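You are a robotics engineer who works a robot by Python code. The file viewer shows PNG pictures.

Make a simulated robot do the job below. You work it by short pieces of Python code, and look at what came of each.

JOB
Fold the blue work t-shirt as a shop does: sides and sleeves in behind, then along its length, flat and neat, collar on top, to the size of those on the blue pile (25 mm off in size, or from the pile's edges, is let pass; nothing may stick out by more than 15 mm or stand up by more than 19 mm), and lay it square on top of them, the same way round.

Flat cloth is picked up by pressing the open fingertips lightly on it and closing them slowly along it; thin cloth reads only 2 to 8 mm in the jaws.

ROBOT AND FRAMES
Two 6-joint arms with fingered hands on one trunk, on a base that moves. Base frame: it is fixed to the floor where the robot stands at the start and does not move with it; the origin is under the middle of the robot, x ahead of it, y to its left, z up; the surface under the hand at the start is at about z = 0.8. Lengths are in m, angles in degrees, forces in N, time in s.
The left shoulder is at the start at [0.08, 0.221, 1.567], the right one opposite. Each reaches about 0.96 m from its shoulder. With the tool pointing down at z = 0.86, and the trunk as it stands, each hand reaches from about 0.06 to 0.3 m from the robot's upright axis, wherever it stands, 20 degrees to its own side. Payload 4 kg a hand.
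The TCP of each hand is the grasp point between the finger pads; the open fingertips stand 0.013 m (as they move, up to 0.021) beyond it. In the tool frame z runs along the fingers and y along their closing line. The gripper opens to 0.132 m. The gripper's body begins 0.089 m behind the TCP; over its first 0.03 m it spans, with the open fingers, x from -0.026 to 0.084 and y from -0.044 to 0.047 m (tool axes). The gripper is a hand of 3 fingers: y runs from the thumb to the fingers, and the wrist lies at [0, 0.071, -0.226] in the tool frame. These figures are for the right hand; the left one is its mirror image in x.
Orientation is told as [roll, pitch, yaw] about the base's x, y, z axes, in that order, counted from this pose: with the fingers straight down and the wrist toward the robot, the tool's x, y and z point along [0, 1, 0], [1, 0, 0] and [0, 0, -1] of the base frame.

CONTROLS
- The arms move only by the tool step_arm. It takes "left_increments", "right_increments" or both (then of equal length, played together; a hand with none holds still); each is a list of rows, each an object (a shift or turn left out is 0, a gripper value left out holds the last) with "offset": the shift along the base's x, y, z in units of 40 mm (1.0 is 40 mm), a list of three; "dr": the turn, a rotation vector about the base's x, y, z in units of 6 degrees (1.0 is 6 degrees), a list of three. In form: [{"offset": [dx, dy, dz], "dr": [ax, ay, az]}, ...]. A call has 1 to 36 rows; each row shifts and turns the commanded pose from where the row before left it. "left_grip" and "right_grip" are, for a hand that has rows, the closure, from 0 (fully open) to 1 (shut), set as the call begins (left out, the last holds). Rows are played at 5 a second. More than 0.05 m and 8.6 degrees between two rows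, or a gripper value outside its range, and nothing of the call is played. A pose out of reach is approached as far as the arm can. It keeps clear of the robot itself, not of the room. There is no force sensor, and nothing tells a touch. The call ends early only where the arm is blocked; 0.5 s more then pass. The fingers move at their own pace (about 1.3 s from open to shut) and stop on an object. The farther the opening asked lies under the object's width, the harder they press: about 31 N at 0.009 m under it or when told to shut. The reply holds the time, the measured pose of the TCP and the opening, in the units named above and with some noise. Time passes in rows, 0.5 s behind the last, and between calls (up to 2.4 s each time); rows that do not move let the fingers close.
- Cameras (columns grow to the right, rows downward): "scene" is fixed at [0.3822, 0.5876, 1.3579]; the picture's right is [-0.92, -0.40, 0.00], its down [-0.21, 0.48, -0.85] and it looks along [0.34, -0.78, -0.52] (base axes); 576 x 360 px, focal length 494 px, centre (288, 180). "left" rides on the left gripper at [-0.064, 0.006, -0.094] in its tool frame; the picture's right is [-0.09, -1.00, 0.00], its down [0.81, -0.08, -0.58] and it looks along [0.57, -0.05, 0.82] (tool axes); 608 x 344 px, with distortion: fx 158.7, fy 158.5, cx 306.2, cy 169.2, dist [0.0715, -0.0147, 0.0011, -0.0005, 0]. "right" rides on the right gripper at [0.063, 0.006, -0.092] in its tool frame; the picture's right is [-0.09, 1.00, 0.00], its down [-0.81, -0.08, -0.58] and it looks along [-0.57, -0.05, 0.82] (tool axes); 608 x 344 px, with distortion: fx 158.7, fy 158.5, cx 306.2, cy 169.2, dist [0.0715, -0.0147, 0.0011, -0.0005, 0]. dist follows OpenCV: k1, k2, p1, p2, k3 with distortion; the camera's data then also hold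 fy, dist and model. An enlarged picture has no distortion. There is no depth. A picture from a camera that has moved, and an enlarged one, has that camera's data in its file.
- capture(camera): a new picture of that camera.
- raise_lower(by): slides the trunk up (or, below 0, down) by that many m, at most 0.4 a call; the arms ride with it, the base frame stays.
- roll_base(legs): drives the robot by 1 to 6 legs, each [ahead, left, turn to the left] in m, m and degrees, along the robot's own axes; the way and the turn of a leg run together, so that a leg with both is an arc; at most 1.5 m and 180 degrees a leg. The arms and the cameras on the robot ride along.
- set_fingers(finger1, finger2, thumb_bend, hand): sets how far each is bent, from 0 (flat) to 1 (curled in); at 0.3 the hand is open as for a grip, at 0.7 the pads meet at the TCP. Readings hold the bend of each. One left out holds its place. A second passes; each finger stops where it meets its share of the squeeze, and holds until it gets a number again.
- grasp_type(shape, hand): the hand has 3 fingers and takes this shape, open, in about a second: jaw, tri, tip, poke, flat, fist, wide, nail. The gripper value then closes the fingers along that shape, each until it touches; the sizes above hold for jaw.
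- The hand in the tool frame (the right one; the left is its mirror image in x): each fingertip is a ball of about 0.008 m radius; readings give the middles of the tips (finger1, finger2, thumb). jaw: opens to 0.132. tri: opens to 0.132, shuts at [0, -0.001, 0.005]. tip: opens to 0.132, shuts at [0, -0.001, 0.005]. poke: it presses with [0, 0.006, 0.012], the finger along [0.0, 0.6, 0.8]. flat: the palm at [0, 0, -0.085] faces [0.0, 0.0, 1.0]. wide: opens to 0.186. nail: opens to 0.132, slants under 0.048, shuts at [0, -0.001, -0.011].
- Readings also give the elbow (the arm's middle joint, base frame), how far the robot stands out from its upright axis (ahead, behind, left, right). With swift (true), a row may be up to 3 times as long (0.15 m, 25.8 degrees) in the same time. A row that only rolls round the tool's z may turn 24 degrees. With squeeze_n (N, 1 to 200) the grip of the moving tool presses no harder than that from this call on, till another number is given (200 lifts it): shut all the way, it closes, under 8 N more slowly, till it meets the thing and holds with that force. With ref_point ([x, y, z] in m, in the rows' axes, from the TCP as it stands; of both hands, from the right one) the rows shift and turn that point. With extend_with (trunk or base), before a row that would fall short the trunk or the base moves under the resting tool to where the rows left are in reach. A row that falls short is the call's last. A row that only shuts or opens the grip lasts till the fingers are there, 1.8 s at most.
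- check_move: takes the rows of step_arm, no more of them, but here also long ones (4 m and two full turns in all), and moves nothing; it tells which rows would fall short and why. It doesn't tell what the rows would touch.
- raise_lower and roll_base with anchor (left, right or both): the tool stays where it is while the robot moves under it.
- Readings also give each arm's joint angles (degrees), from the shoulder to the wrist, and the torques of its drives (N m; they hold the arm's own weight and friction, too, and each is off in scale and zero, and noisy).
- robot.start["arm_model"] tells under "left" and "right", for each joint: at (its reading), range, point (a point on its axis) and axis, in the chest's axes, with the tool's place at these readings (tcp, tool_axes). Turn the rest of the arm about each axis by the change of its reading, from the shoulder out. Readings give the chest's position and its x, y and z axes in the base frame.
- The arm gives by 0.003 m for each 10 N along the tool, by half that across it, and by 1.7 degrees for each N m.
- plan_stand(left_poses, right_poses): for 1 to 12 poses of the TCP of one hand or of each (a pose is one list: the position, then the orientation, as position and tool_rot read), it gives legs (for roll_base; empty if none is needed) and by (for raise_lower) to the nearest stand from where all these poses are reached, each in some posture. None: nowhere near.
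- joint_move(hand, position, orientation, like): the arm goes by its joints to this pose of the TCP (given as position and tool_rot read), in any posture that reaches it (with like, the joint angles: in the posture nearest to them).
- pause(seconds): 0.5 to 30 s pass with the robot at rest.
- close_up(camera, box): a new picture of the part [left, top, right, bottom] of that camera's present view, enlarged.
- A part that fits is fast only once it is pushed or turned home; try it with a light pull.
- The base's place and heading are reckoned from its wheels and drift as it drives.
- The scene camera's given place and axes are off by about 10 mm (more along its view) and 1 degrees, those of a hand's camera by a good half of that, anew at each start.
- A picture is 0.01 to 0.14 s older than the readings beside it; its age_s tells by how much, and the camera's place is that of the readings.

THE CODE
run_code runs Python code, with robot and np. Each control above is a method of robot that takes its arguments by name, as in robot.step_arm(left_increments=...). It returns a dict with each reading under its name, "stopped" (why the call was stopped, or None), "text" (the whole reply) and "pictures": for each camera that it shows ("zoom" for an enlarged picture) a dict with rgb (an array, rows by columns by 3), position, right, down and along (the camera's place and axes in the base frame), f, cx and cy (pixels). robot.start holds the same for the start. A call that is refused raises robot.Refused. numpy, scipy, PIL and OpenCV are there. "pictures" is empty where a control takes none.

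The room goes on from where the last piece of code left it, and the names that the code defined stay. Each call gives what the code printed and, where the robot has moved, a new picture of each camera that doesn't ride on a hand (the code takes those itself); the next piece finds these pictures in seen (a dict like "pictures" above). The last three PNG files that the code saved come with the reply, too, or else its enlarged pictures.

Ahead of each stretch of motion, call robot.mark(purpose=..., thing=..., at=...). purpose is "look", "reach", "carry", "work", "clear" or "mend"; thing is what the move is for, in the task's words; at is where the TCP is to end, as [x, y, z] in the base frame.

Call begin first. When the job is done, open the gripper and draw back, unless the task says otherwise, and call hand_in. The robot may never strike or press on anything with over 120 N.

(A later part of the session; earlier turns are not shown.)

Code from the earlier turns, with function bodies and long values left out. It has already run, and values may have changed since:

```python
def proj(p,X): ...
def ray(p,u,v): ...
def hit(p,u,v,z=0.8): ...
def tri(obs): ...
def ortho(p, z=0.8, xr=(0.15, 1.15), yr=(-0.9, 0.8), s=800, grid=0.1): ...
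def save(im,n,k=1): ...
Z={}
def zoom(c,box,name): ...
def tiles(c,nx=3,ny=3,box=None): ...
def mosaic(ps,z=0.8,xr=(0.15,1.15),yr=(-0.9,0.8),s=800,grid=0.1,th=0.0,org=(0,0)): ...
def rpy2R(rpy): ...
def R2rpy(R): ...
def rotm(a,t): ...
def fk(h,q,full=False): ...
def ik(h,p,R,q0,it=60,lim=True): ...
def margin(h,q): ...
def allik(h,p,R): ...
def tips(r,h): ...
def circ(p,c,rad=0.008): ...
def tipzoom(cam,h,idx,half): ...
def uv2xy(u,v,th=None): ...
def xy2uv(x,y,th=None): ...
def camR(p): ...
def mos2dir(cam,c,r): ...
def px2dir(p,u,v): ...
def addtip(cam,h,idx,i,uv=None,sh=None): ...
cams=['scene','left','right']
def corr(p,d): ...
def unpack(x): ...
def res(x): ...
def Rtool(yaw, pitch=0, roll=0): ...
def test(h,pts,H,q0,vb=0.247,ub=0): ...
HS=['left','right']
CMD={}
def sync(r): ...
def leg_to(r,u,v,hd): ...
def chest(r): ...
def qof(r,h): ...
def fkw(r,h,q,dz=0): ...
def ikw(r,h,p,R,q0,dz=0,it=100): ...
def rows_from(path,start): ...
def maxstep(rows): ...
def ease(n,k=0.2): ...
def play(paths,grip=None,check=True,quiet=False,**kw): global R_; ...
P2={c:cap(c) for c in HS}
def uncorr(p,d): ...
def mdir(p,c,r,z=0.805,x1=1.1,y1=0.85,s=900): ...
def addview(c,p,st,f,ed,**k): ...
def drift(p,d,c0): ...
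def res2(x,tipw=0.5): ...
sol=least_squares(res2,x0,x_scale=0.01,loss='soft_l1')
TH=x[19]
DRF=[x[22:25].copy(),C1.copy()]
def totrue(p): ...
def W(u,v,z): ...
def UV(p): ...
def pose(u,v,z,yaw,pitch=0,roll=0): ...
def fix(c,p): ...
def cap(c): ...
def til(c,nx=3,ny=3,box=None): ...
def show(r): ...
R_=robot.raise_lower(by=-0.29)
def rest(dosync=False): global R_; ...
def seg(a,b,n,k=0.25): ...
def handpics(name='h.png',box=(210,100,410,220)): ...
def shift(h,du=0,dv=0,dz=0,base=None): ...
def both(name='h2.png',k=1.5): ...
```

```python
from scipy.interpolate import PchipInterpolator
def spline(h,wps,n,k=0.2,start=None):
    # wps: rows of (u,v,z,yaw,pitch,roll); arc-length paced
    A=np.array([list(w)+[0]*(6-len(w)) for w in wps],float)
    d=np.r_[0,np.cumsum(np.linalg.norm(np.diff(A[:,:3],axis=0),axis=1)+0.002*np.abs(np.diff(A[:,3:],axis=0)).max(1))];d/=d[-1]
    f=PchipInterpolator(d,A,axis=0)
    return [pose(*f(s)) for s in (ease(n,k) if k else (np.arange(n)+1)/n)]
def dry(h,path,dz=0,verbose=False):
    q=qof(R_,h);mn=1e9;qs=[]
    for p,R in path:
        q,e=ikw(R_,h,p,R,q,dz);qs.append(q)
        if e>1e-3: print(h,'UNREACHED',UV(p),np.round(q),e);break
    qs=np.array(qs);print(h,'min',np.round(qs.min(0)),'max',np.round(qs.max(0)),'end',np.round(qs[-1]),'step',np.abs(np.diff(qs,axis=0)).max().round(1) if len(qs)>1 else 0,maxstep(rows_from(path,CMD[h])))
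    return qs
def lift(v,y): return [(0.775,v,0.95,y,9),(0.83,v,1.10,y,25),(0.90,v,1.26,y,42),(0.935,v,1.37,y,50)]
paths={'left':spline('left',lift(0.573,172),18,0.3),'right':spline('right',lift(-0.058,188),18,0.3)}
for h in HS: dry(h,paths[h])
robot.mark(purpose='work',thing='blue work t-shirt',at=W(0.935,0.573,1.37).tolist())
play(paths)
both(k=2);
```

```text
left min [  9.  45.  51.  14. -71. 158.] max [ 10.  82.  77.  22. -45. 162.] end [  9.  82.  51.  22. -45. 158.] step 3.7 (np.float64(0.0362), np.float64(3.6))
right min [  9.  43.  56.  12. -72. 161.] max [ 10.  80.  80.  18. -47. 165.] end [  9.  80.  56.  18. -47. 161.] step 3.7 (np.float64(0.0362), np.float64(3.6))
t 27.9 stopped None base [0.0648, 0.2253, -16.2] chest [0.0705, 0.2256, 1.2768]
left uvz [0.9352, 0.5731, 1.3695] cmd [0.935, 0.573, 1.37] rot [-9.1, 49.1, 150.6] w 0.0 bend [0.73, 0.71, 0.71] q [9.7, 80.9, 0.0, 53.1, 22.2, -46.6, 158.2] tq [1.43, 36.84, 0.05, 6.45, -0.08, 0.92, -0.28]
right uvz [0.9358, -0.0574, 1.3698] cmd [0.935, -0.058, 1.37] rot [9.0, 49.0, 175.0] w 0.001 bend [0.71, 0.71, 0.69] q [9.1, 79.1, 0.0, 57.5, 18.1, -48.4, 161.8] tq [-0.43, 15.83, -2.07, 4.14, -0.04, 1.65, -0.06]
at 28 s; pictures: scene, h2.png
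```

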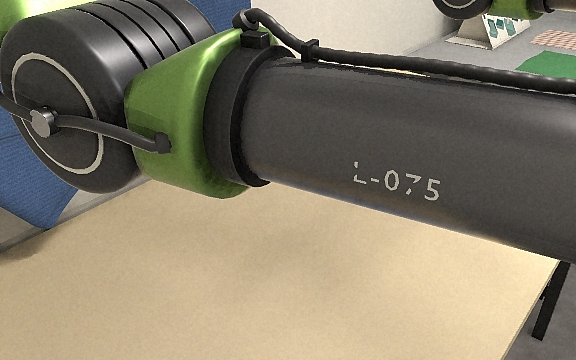

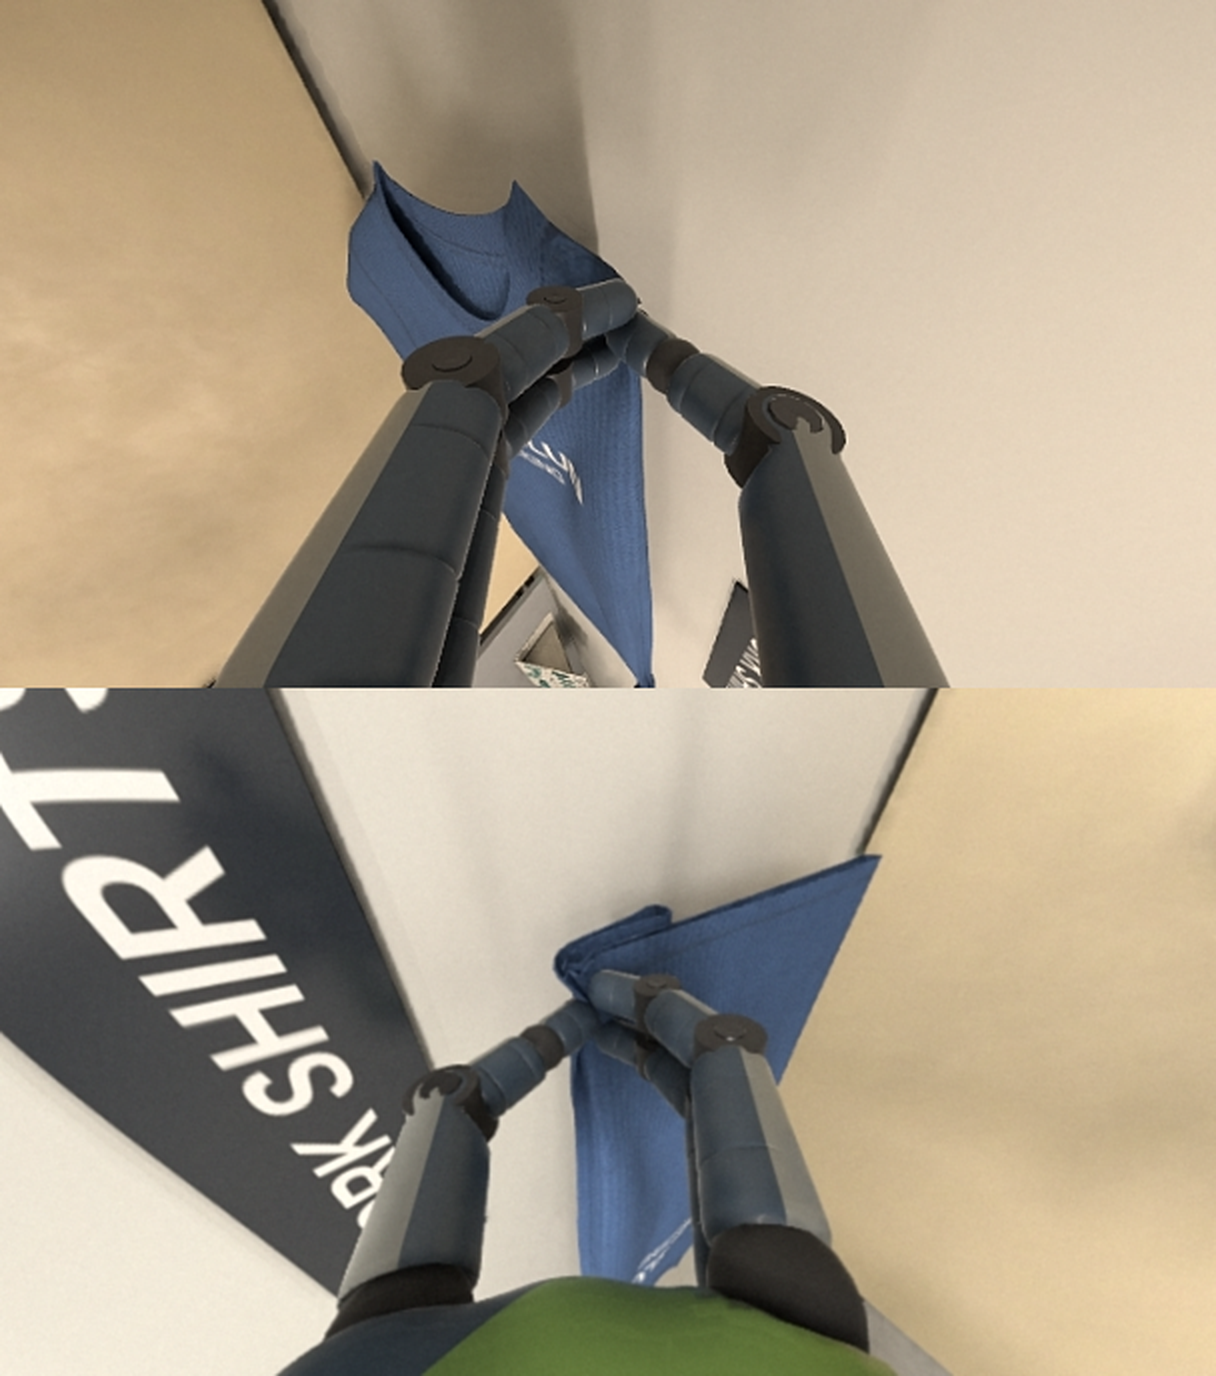

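```python
zoom('scene',[0,120,200,280],'zs');
ps=cap('scene')
for z in [0.802,0.82,0.84,0.86]: print(z,proj(ps,np.r_[uv2xy(0.945,0.448),z]))
```

```text
zs (360, 576, 3) {'position': array([0.382, 0.588, 1.358]), 'right': array([-0.916, -0.4  ,  0.   ]), 'down': array([-0.208,  0.475, -0.855]), 'along': array([ 0.342, -0.783, -0.519]), 'f': 1112.7, 'cx': 648.0, 'cy': 135.0, 'age_s': 0.1}
0.802 [ 51.685 255.916]
0.82 [ 48.928 247.865]
0.84 [ 45.793 238.711]
0.86 [ 42.58 229.33]
at 28 s; pictures: zs.png
```

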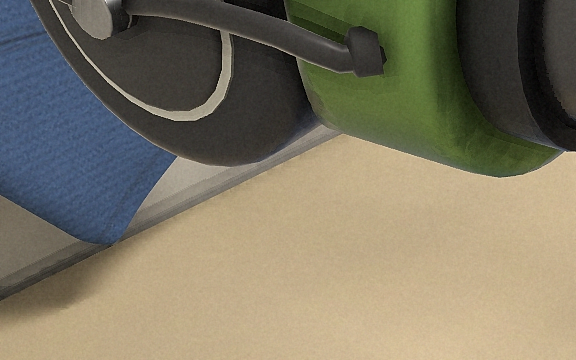

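```python
def lay(v,y,dv=0.02): return [(0.935,v,1.37,y,50),(0.945,v+dv,1.325,y,49),(0.925,v+dv,1.30,y,47),(0.87,v+dv,1.268,y,44),(0.66,v+dv,1.075,y,32),(0.50,v+dv,0.925,y,25),(0.42,v+dv,0.85,y,21),(0.385,v+dv,0.829,y,20)]
paths={'left':spline('left',lay(0.573,172),34,0.15),'right':spline('right',lay(-0.058,188),34,0.15)}
for h in HS: dry(h,paths[h])
print(robot.check_move(left_increments=rows_from(paths['left'],CMD['left']),right_increments=rows_from(paths['right'],CMD['right']))['text'])
# column position from the earlier hand pictures
for c,px in [('left',[(141,125),(10,176),(168,168),(20,290)]),('right',[(475,118),(600,165),(445,160),(600,275)])]:
    p=drift(corr(uncorr(P2[c],np.array(sol.x[:0].tolist()+[0]*6)),np.zeros(6)),*DRF)
    for u,v in px:
        d=ray(p,u,v);o=np.r_[xy2uv(*p['position'][:2])];dd=xy2uv(*d[:2]);print(c,(u,v),o,dd/np.linalg.norm(dd))
```

```text
left min [ 10. -23.  48.  21. -78. 132.] max [ 38.  81. 136.  41. -42. 163.] end [ 38. -23. 136.  41. -69. 132.] step 8.2 (np.float64(0.0281), np.float64(1.6))
right min [  7. -30.  55.  14. -78. 144.] max [ 25.  79. 141.  30. -44. 168.] end [ 25. -30. 141.  30. -58. 144.] step 7.4 (np.float64(0.0281), np.float64(1.6))
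right hand would fall short: row 30, 31, 32, 33 (row 30: the arm would meet the robot's body; short by 0.006 m and 0.0 degrees; the last pose is in reach with the trunk moved by 0.3 m; with extend_with the robot looks for a place from which the rows are in reach)
left fingertips at the last pose, as now bent (base frame): [[0.544, 0.459, 0.825], [0.531, 0.439, 0.822], [0.545, 0.446, 0.828]]
right fingertips at the last pose, as now bent (base frame): [[0.347, -0.166, 0.824], [0.352, -0.143, 0.822], [0.362, -0.156, 0.829]]
left (141, 125) [0.765 0.631] [-0.953 -0.304]
left (10, 176) [0.765 0.631] [-0.958 -0.288]
left (168, 168) [0.765 0.631] [-0.849 -0.528]
left (20, 290) [0.765 0.631] [-0.85  -0.526]
right (475, 118) [ 0.765 -0.123] [-0.967  0.255]
right (600, 165) [ 0.765 -0.123] [-0.967  0.254]
right (445, 160) [ 0.765 -0.123] [-0.874  0.486]
right (600, 275) [ 0.765 -0.123] [-0.875  0.484]
at 28 s; pictures: scene
```

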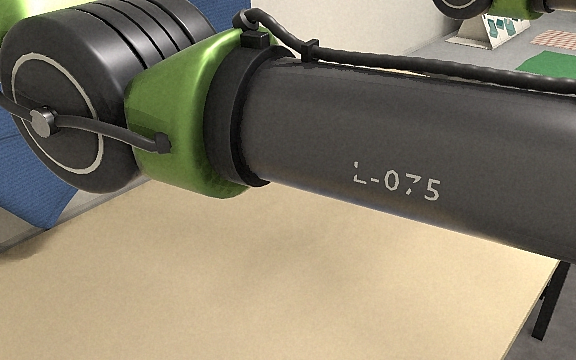

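```python
def lay(v,y,ue,pe,dv=0.015): 
    k=ue-0.385
    return [(0.935,v,1.37,y,50),(0.945+k,v+dv,1.325,y,53),(0.925+k,v+dv,1.30,y,50),(0.87+k,v+dv,1.268,y,44),(0.66+k,v+dv,1.075,y,28),(0.50+k,v+dv,0.925,y,pe+6),(0.42+k,v+dv,0.85,y,pe+1),(ue,v+dv,0.829,y,pe)]
for ue,pe in [(0.40,8),(0.41,10),(0.42,12)]:
    paths={'left':spline('left',lay(0.573,172,ue,pe),34,0.15),'right':spline('right',lay(-0.058,188,ue,pe),34,0.15)}
    for h in HS: dry(h,paths[h])
    print(ue,pe,robot.check_move(left_increments=rows_from(paths['left'],CMD['left']),right_increments=rows_from(paths['right'],CMD['right']))['text'].split('left fingertips')[0])
```

```text
left min [ 10. -14.  46.  20. -86. 146.] max [ 30.  81. 134.  29. -36. 164.] end [ 30. -14. 134.  27. -80. 146.] step 7.6 (np.float64(0.0287), np.float64(2.89))
right min [  8. -19.  53.  14. -86. 155.] max [ 20.  79. 138.  20. -38. 168.] end [ 20. -19. 138.  20. -75. 155.] step 6.7 (np.float64(0.0287), np.float64(2.89))
0.4 8 every row is in reach

left min [ 10. -14.  40.  20. -84. 146.] max [ 29.  82. 133.  30. -34. 164.] end [ 29. -14. 133.  28. -78. 146.] step 8.7 (np.float64(0.0287), np.float64(2.91))
right min [  7. -19.  49.  14. -83. 155.] max [ 20.  79. 137.  20. -36. 168.] end [ 20. -19. 137.  20. -73. 155.] step 7.3 (np.float64(0.0287), np.float64(2.91))
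0.41 10 every row is in reach

left min [ 10. -14.  34.  20. -81. 144.] max [ 29.  85. 132.  34. -30. 163.] end [ 29. -14. 132.  29. -75. 145.] step 10.4 (np.float64(0.0288), np.float64(2.77))
right min [  7. -19.  44.  14. -81. 154.] max [ 20.  81. 136.  22. -33. 167.] end [ 20. -19. 136.  21. -70. 154.] step 8.0 (np.float64(0.0288), np.float64(2.77))
0.42 12 every row is in reach
at 28 s; pictures: scene
```

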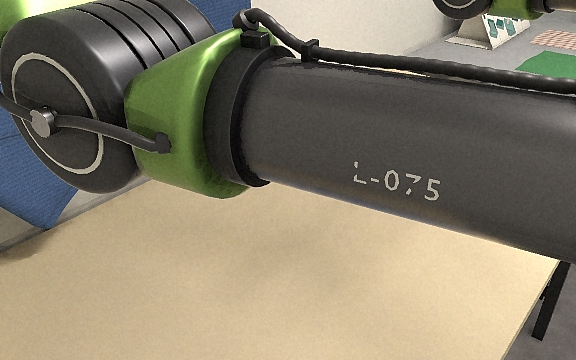

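```python
paths={'left':spline('left',lay(0.573,172,0.40,8),34,0.15),'right':spline('right',lay(-0.058,188,0.40,8),34,0.15)}
robot.mark(purpose='work',thing='blue work t-shirt',at=W(0.40,0.588,0.829).tolist())
play(paths)
both(k=2);
```

```text
t 36.5 stopped None base [0.0648, 0.2253, -16.2] chest [0.0658, 0.2271, 1.2768]
left uvz [0.4, 0.5884, 0.8287] cmd [0.4, 0.588, 0.829] rot [-0.9, 7.5, 155.1] w 0.0 bend [0.73, 0.71, 0.71] q [29.7, -13.7, 0.0, 134.0, 27.1, -80.5, 146.6] tq [0.0, 7.07, 0.01, 6.19, 0.05, 0.45, -0.25]
right uvz [0.4002, -0.0423, 0.8291] cmd [0.4, -0.043, 0.829] rot [0.8, 7.8, 171.0] w 0.0013 bend [0.71, 0.71, 0.69] q [20.2, -18.8, 0.0, 138.0, 20.1, -75.5, 155.1] tq [-1.11, -0.04, -1.93, 4.32, 0.1, 0.84, 0.01]
at 36 s; pictures: scene, h2.png
```

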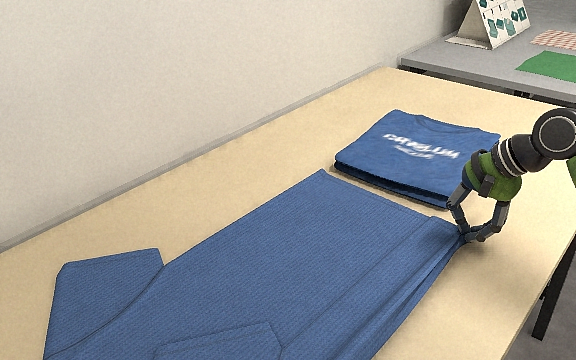

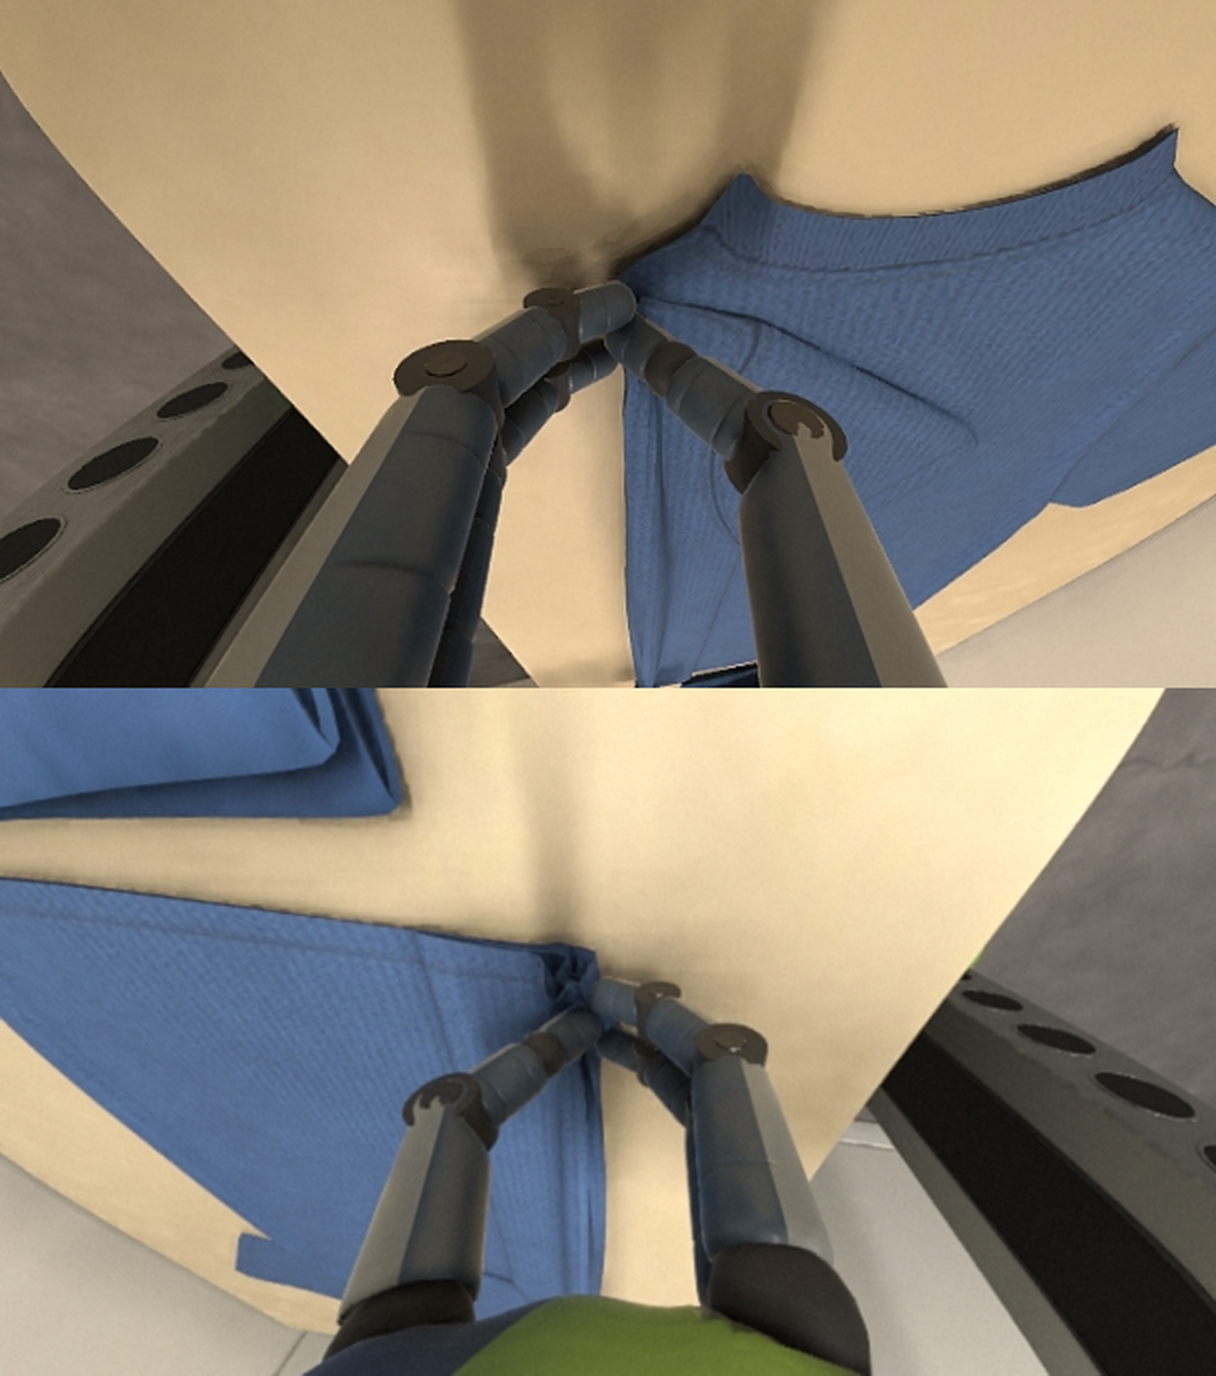

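```python
T4={c:til(c,3,3) for c in cams}
for c in cams: save(mosaic(T4[c],z=0.806,xr=(0.3,1.0),yr=(-0.15,0.72),s=1300,grid=0.05,th=TH),f'm_{c}.png')
```

```text
at 36 s; pictures: m_scene.png, m_left.png, m_right.png
```

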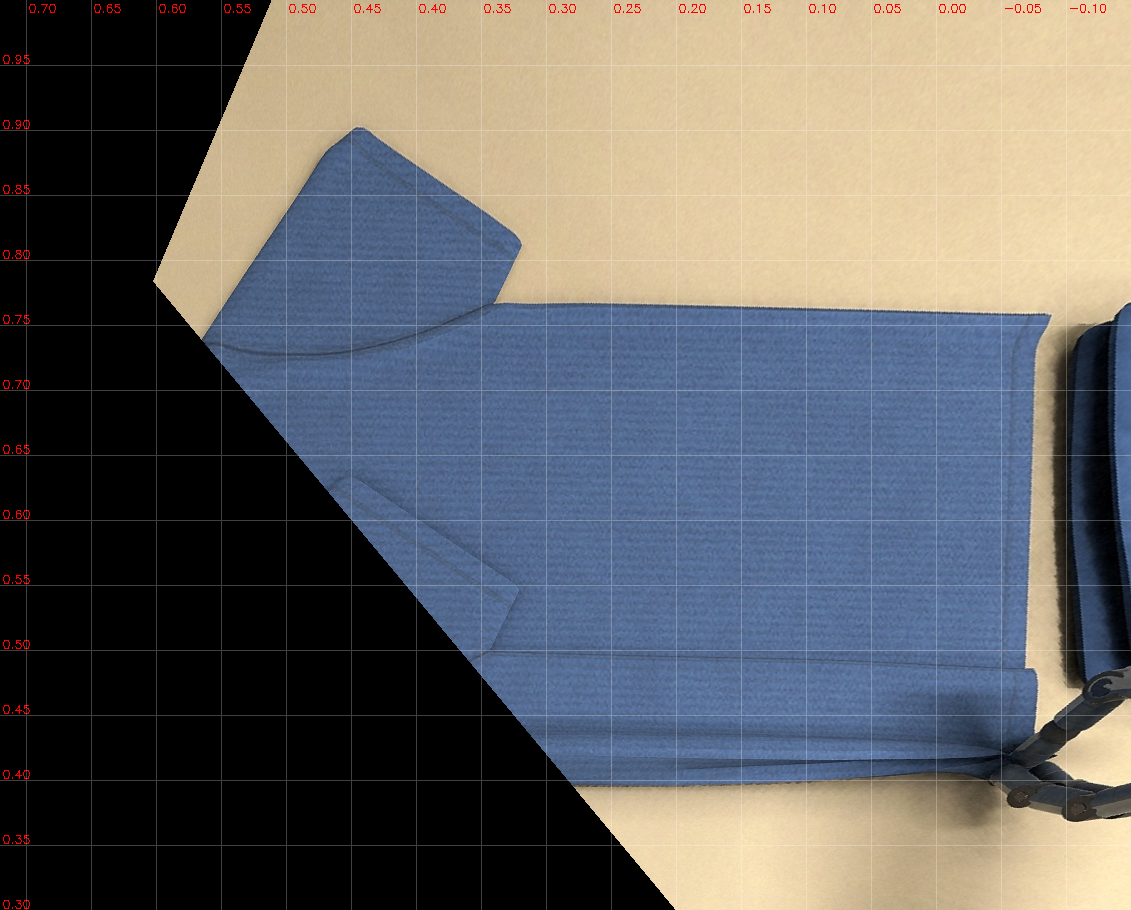

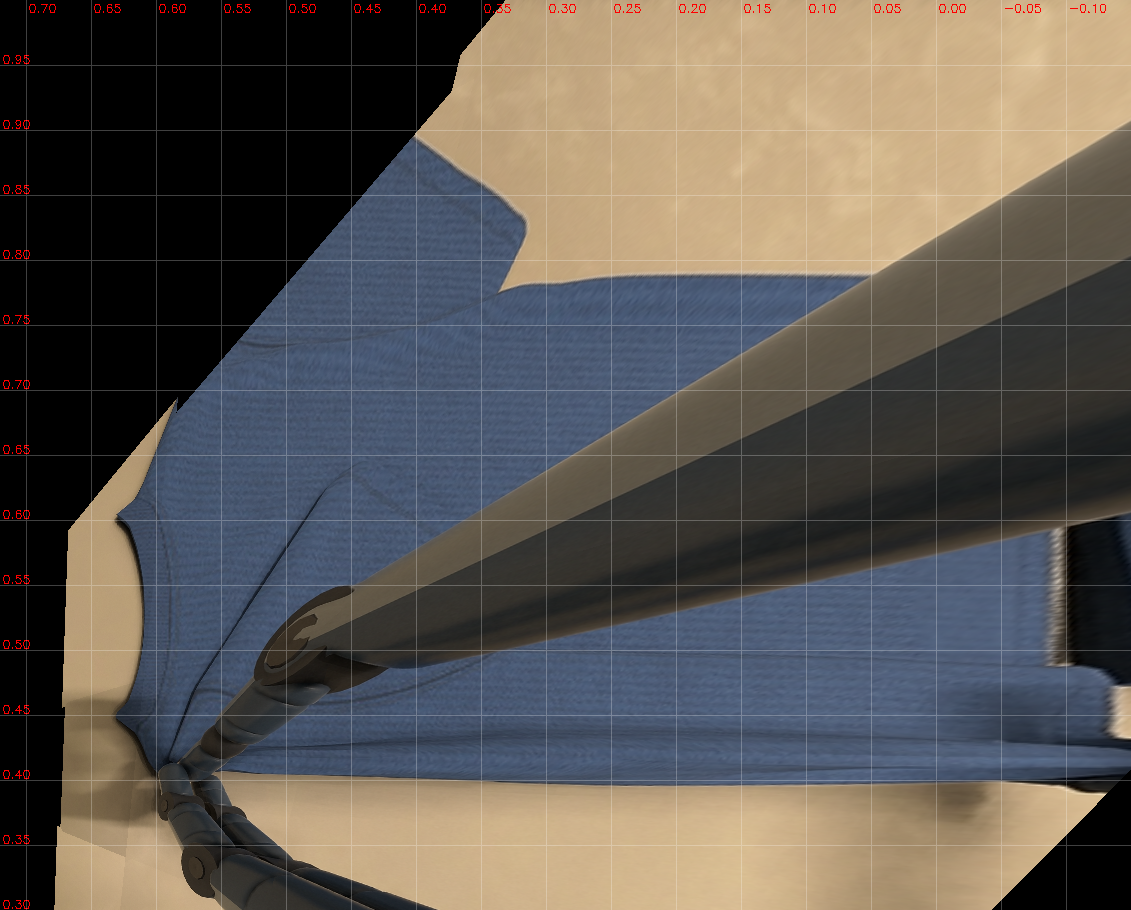

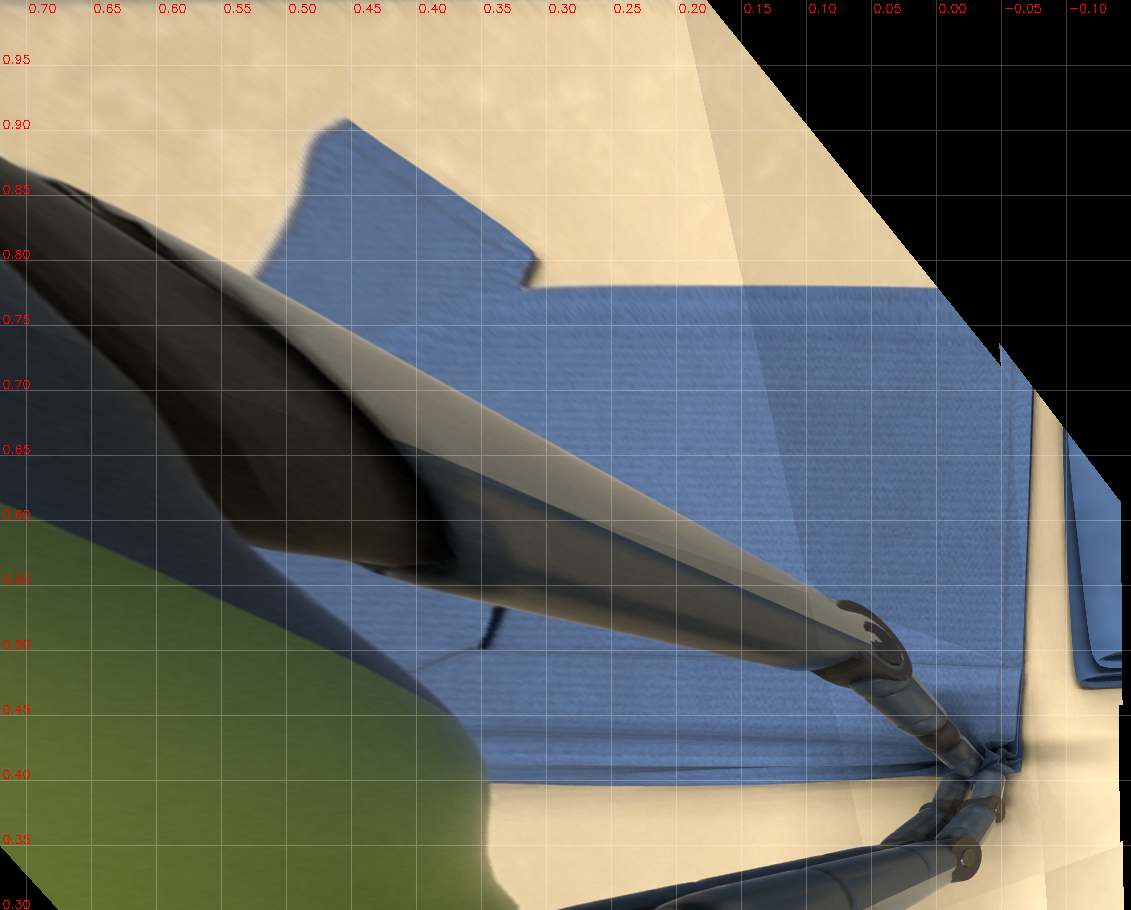

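```python
play({'left':seg(CMD['left'],pose(0.392,0.583,0.823,172,8),3,0),'right':seg(CMD['right'],pose(0.392,-0.039,0.823,188,8),3,0)},quiet=True)
robot.mark(purpose='clear',thing='blue work t-shirt',at=W(0.40,0.583,0.90).tolist())
paths={h:[shift(h),shift(h,dz=0.002),shift(h,dz=0.006)]+seg(shift(h,dz=0.006),shift(h,du=0.01,dz=0.08),4,0) for h in HS}
play(paths,grip=0.6)
both(k=2);
T5={c:til(c,3,3) for c in ['scene']}
save(mosaic(T5['scene'],z=0.806,xr=(0.3,1.0),yr=(-0.15,0.72),s=1300,grid=0.05,th=TH),'m.png')
```

```text
t 40.1 stopped None base [0.0648, 0.2253, -16.2] chest [0.0661, 0.227, 1.2768]
left uvz [0.4022, 0.5837, 0.9028] cmd [0.402, 0.583, 0.903] rot [-0.9, 7.5, 155.1] w 0.0536 bend [0.54, 0.54, 0.53] q [28.5, -6.5, 0.0, 142.0, 26.0, -93.7, 154.2] tq [-0.53, 8.95, -0.05, 5.51, 0.28, 0.43, -0.2]
right uvz [0.4023, -0.0384, 0.9027] cmd [0.402, -0.039, 0.903] rot [0.8, 7.7, 171.0] w 0.0529 bend [0.54, 0.54, 0.54] q [19.2, -11.2, 0.0, 146.3, 18.6, -90.2, 161.2] tq [-0.85, 1.2, -1.93, 3.88, 0.39, 0.77, 0.12]
at 40 s; pictures: scene, h2.png, m.png
```

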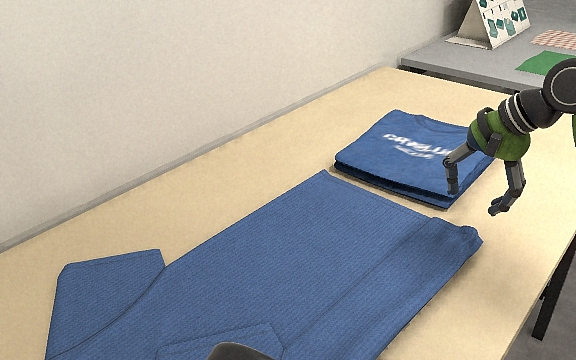

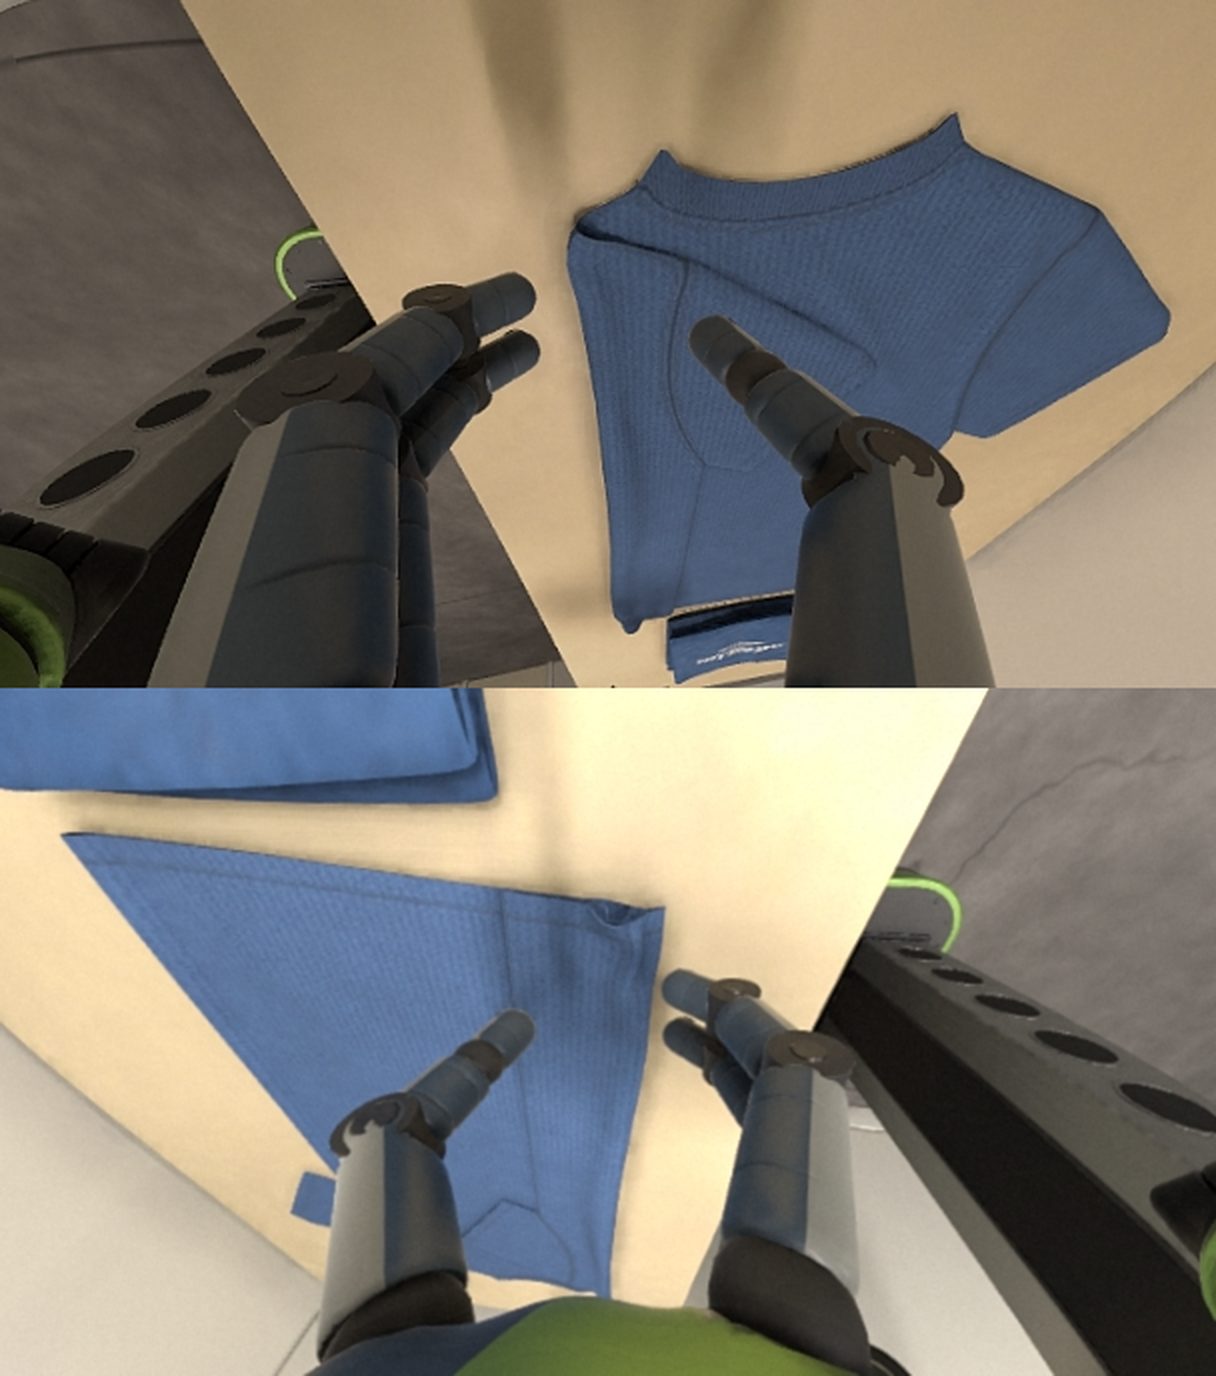

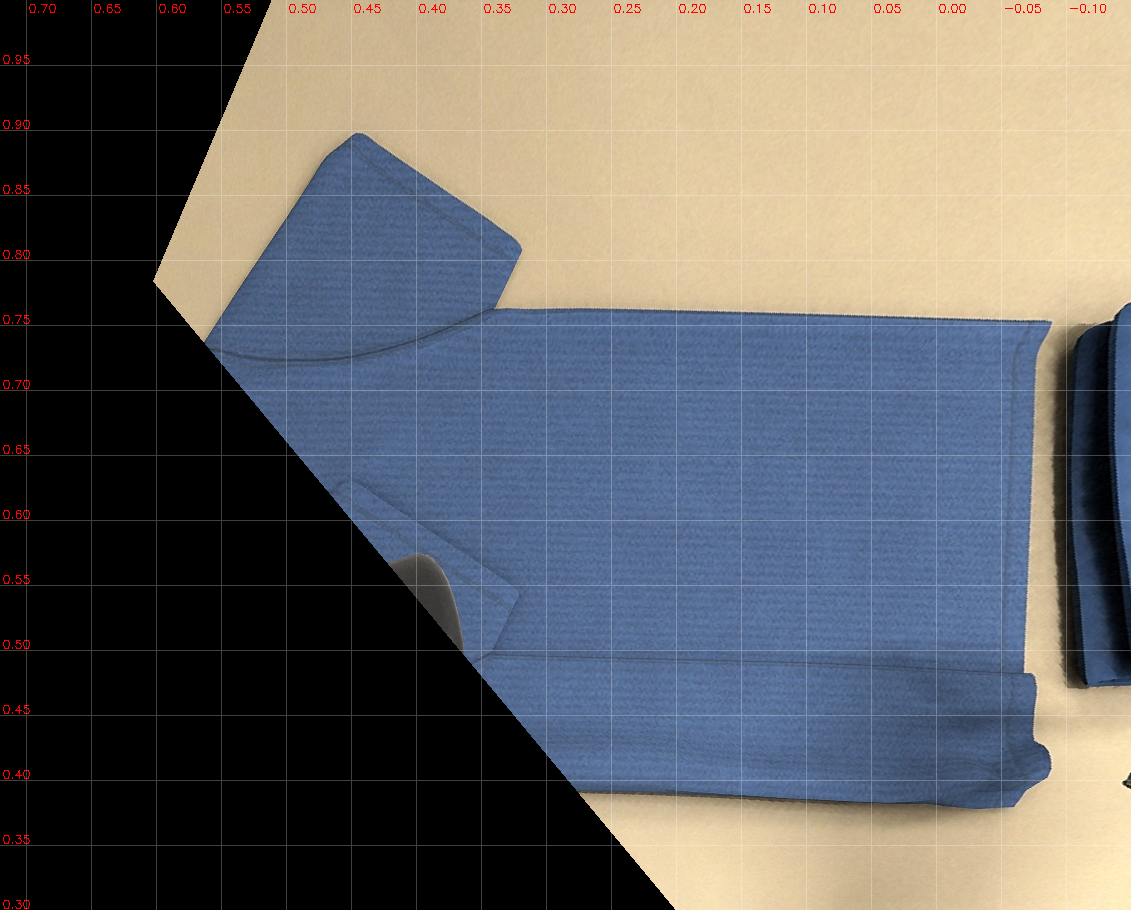

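```python
p1=fix('right',robot.close_up(camera='right',box=[265,85,345,130])['pictures']['zoom'])
p2=fix('scene',robot.close_up(camera='scene',box=[410,200,506,260])['pictures']['zoom'])
p3=fix('scene',robot.close_up(camera='scene',box=[270,150,366,210])['pictures']['zoom'])
p4=fix('right',robot.close_up(camera='right',box=[15,55,95,100])['pictures']['zoom'])
def grid(ps,name):
    a=[p['rgb'][:344,:576] for p in ps]
    while len(a)%2: a.append(a[0]*0)
    save(np.vstack([np.hstack(a[i:i+2]) for i in range(0,len(a),2)]),name)
grid([p1,p2,p4,p3],'z.png')
T5.update({c:til(c,3,3) for c in HS})
for c in HS: save(mosaic(T5[c],z=0.806,xr=(0.3,1.0),yr=(-0.15,0.72),s=1300,grid=0.05,th=TH),f'm_{c}.png')
```

```text
at 40 s; pictures: z.png, m_left.png, m_right.png
```

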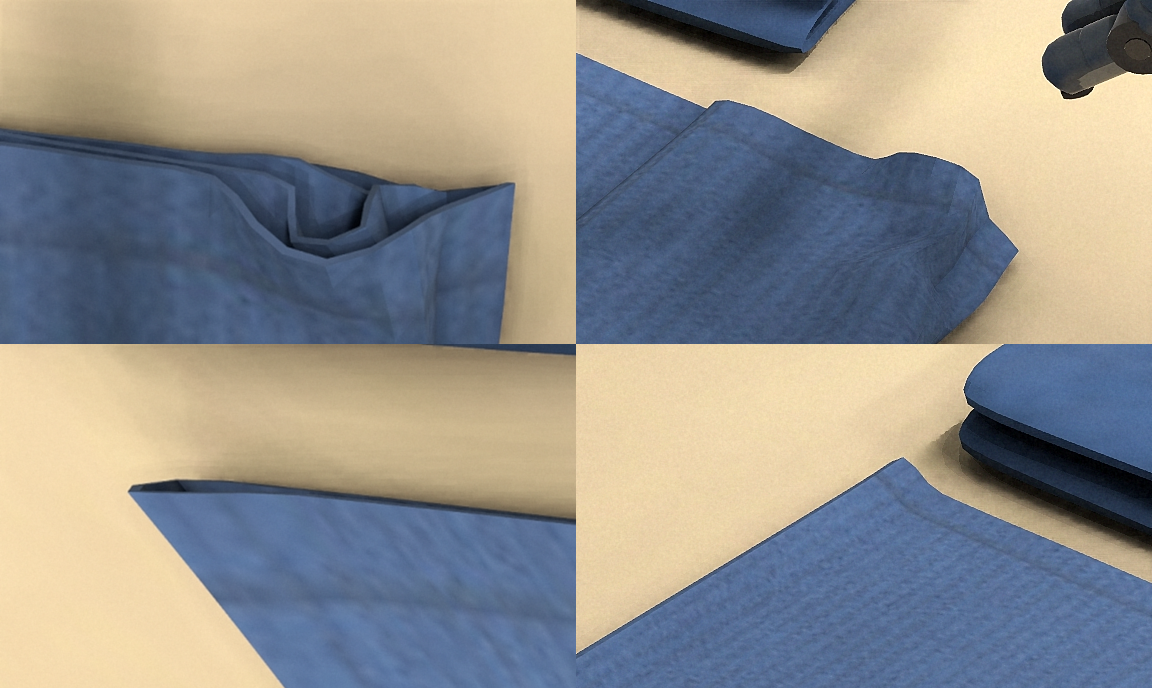

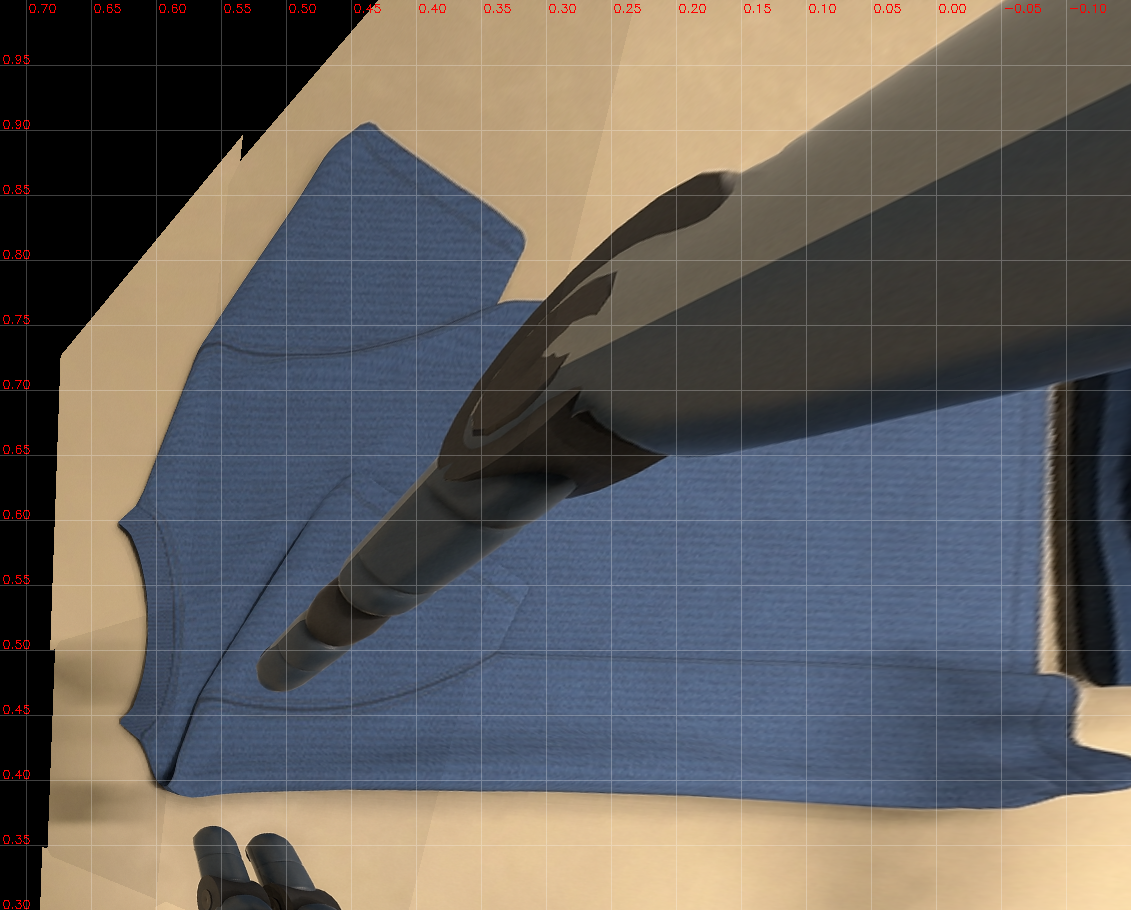

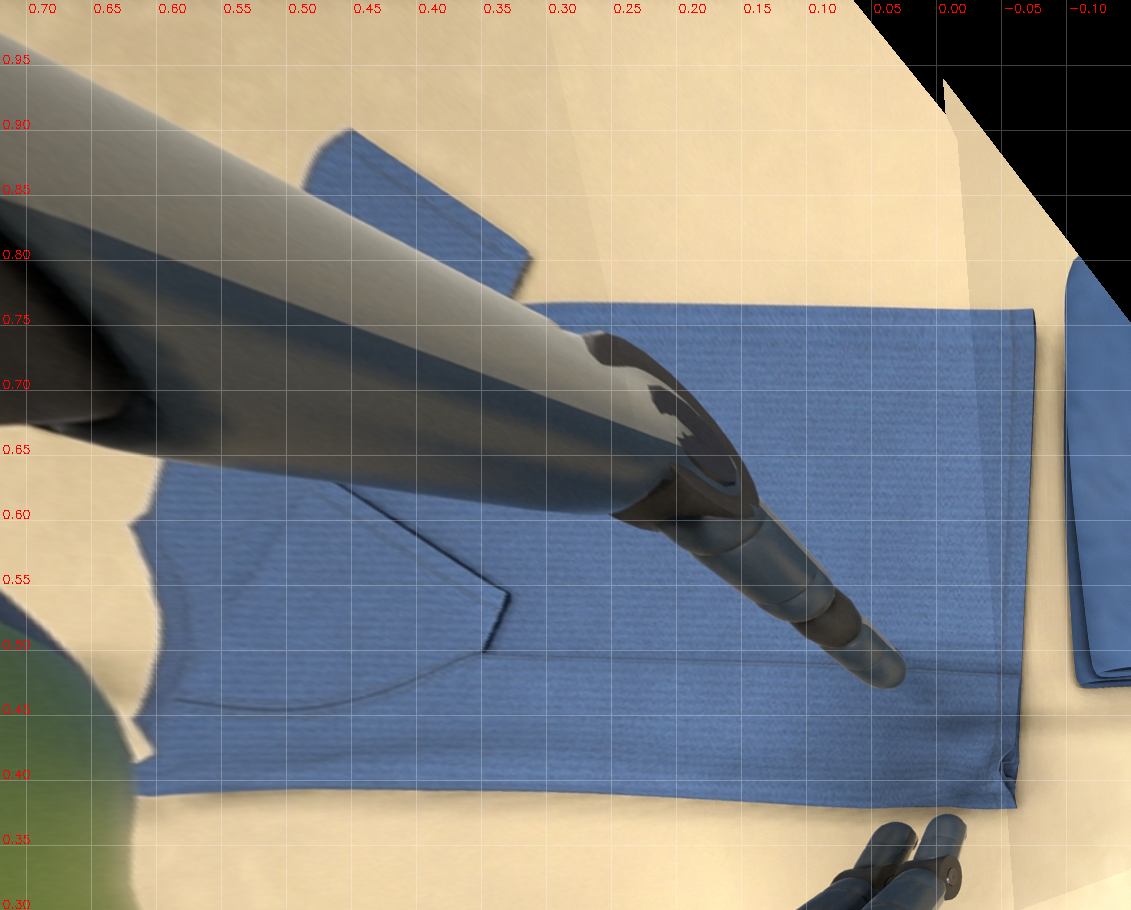

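```python
def base_uv(r):
    x,y,a=r['robot x, y, heading'];return np.r_[UV([x,y,0])[:2],a+np.degrees(TH+DRF[0][2])]
def leg_to(r,u,v,hd):
    x,y,a=r['robot x, y, heading']; d=W(u,v,0)[:2]-[x,y]; a=np.radians(a); t=np.radians(hd)-TH-DRF[0][2]-a
    c,s=np.cos(a+t/2),np.sin(a+t/2); k=(t/2)/np.sin(t/2) if abs(t)>1e-6 else 1
    return [float(k*(c*d[0]+s*d[1])),float(k*(-s*d[0]+c*d[1])),float(np.degrees(t))]
print(base_uv(R_))
leg=leg_to(R_,0.075,0.19,base_uv(R_)[2]);leg[2]=0.0;print(leg)
robot.mark(purpose='reach',thing='sleeve and side of the blue work t-shirt',at=W(0.862,0.44,0.815).tolist())
R_=robot.roll_base(legs=[leg]);print(R_['stopped'],base_uv(R_))
rest(True)
G={'left':(0.862,0.442,164),'right':(0.722,-0.05,195)}
paths={}
for h in HS:
    u,v,y=G[h];paths[h]=seg(CMD[h],pose(u,v,0.885,y),12,0.25);dry(h,paths[h]+[pose(u,v,0.814,y)])
```

```text
[-0.002  0.241  0.846]
[0.07656036521453441, -0.052262434727328264, 0.0]
None [0.074 0.191 0.946]
t 42.1 stopped None base [0.1226, 0.1554, -16.1] chest [0.1242, 0.1559, 1.2767]
left uvz [0.4787, 0.5336, 0.9024] cmd [0.4787, 0.5336, 0.9024] rot [-0.9, 7.7, 155.2] w 0.0536 bend [0.54, 0.54, 0.53] q [28.6, -6.5, 0.0, 142.0, 26.1, -93.5, 154.2] tq [-0.06, 9.28, 0.06, 5.41, 0.3, 0.48, -0.2]
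right uvz [0.4793, -0.0888, 0.9023] cmd [0.4793, -0.0888, 0.9023] rot [0.8, 7.7, 171.1] w 0.0529 bend [0.54, 0.54, 0.54] q [19.1, -11.2, 0.0, 146.2, 18.6, -90.2, 161.2] tq [-1.56, 1.15, -1.92, 3.5, 0.21, 0.98, 0.11]
left min [  3.  -5.  44.  14. -93. 155.] max [ 27.  49. 140.  25. -56. 162.] end [  3.  49.  44.  15. -56. 155.] step 11.8 (np.float64(0.071), np.float64(1.26))
right min [  6. -10.  91.  13. -91. 161.] max [ 18.  25. 145.  18. -75. 165.] end [  6.  21.  91.  13. -75. 161.] step 10.2 (np.float64(0.071), np.float64(1.15))
at 42 s; pictures: scene
```

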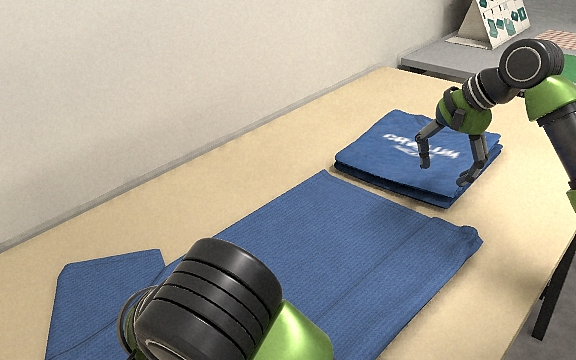

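```python
for h in HS:
    u,v,y=G[h];paths[h]=seg(CMD[h],pose(u,v,0.875,y),12,0.25)
play(paths,grip=0.64)
T6={c:til(c,2,2,(130,20,480,300)) for c in HS}
a=mosaic(T6['left'],z=0.805,xr=(0.62,0.97),yr=(0.27,0.60),s=1800,grid=0.02,th=TH)
b=mosaic(T6['right'],z=0.805,xr=(0.55,0.90),yr=(-0.15,0.18),s=1800,grid=0.02,th=TH)
save(np.hstack([a,b]),'m.png')
```

```text
t 45.5 stopped None base [0.1226, 0.1554, -16.1] chest [0.1269, 0.1551, 1.2768]
left uvz [0.8617, 0.4417, 0.875] cmd [0.862, 0.442, 0.875] rot [0.0, -0.1, 147.2] w 0.0465 bend [0.55, 0.56, 0.56] q [3.2, 47.5, 0.0, 57.6, 13.7, -67.2, 159.1] tq [0.44, 31.39, -0.06, 7.13, 0.23, 0.41, -0.18]
right uvz [0.721, -0.0501, 0.8756] cmd [0.722, -0.05, 0.875] rot [0.1, 0.0, 177.9] w 0.0486 bend [0.55, 0.55, 0.55] q [5.7, 23.8, 0.0, 99.1, 12.5, -84.6, 163.5] tq [-1.61, 9.35, -1.87, 4.08, 0.15, 0.82, 0.13]
at 46 s; pictures: scene, m.png
```

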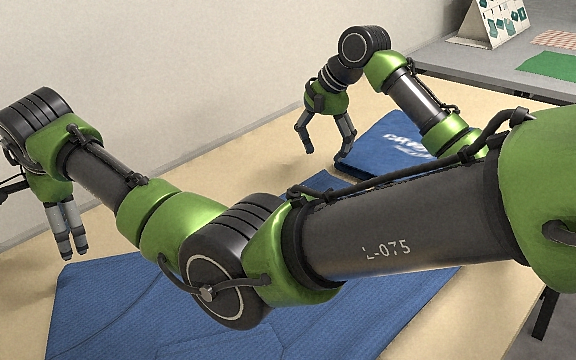

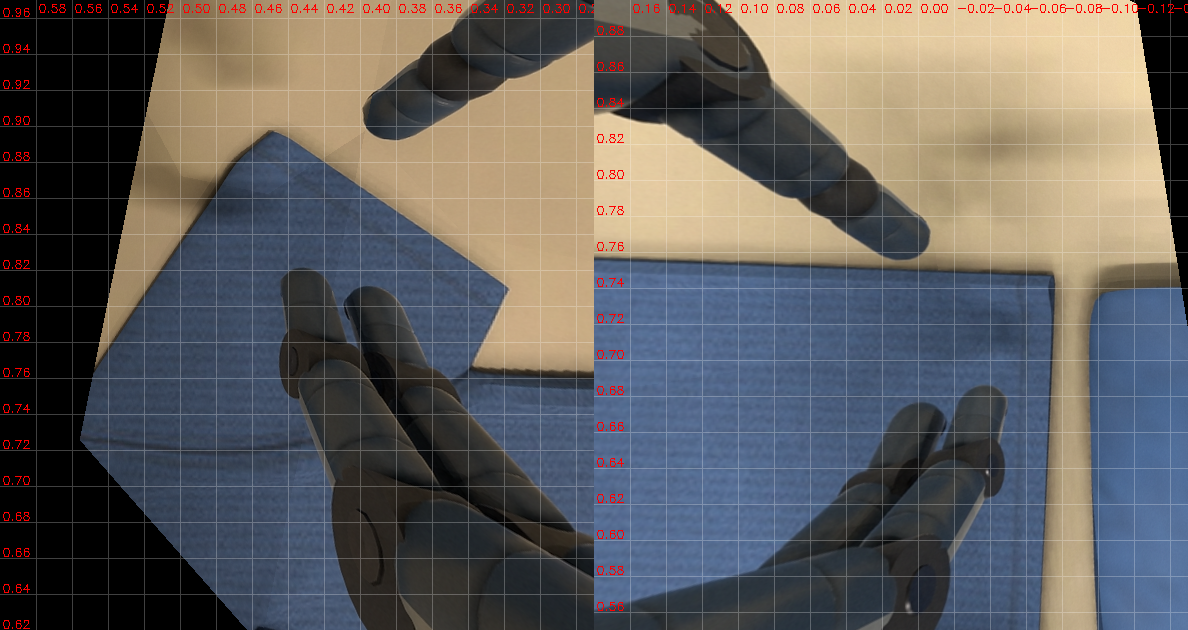

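```python
G={'left':(0.858,0.452,164),'right':(0.727,-0.043,195)}
for h in HS:
    u,v,y=G[h];a=pose(u,v,0.825,y);b=pose(u,v,0.8145,y)
    paths[h]=seg(CMD[h],a,3,0)+seg(a,b,2,0)
play(paths,quiet=True)
hp0=handpics('h0.png',(230,100,390,190))
play({h:[shift(h)]*4 for h in HS},grip=1.0,check=False,squeeze_n=7)
handpics('h.png',(230,100,390,190));
```

```text
t 48.8 stopped None base [0.1226, 0.1554, -16.1] chest [0.1256, 0.1555, 1.2768]
left uvz [0.8584, 0.4524, 0.8172] cmd [0.858, 0.452, 0.8145] rot [-0.1, 0.1, 147.3] w 0.0 bend [0.69, 0.68, 0.7] q [4.2, 46.1, 0.0, 50.4, 15.4, -59.0, 155.7] tq [0.13, 27.93, 0.0, 5.04, 0.16, 0.26, -0.27]
right uvz [0.7264, -0.0429, 0.8163] cmd [0.727, -0.043, 0.8145] rot [0.1, -0.1, 177.9] w 0.0118 bend [0.67, 0.67, 0.66] q [4.8, 21.3, 0.0, 92.3, 12.2, -75.4, 162.2] tq [-1.26, 7.85, -1.95, 3.96, 0.23, 0.94, 0.06]
at 50 s; pictures: scene, h0.png, h.png
```

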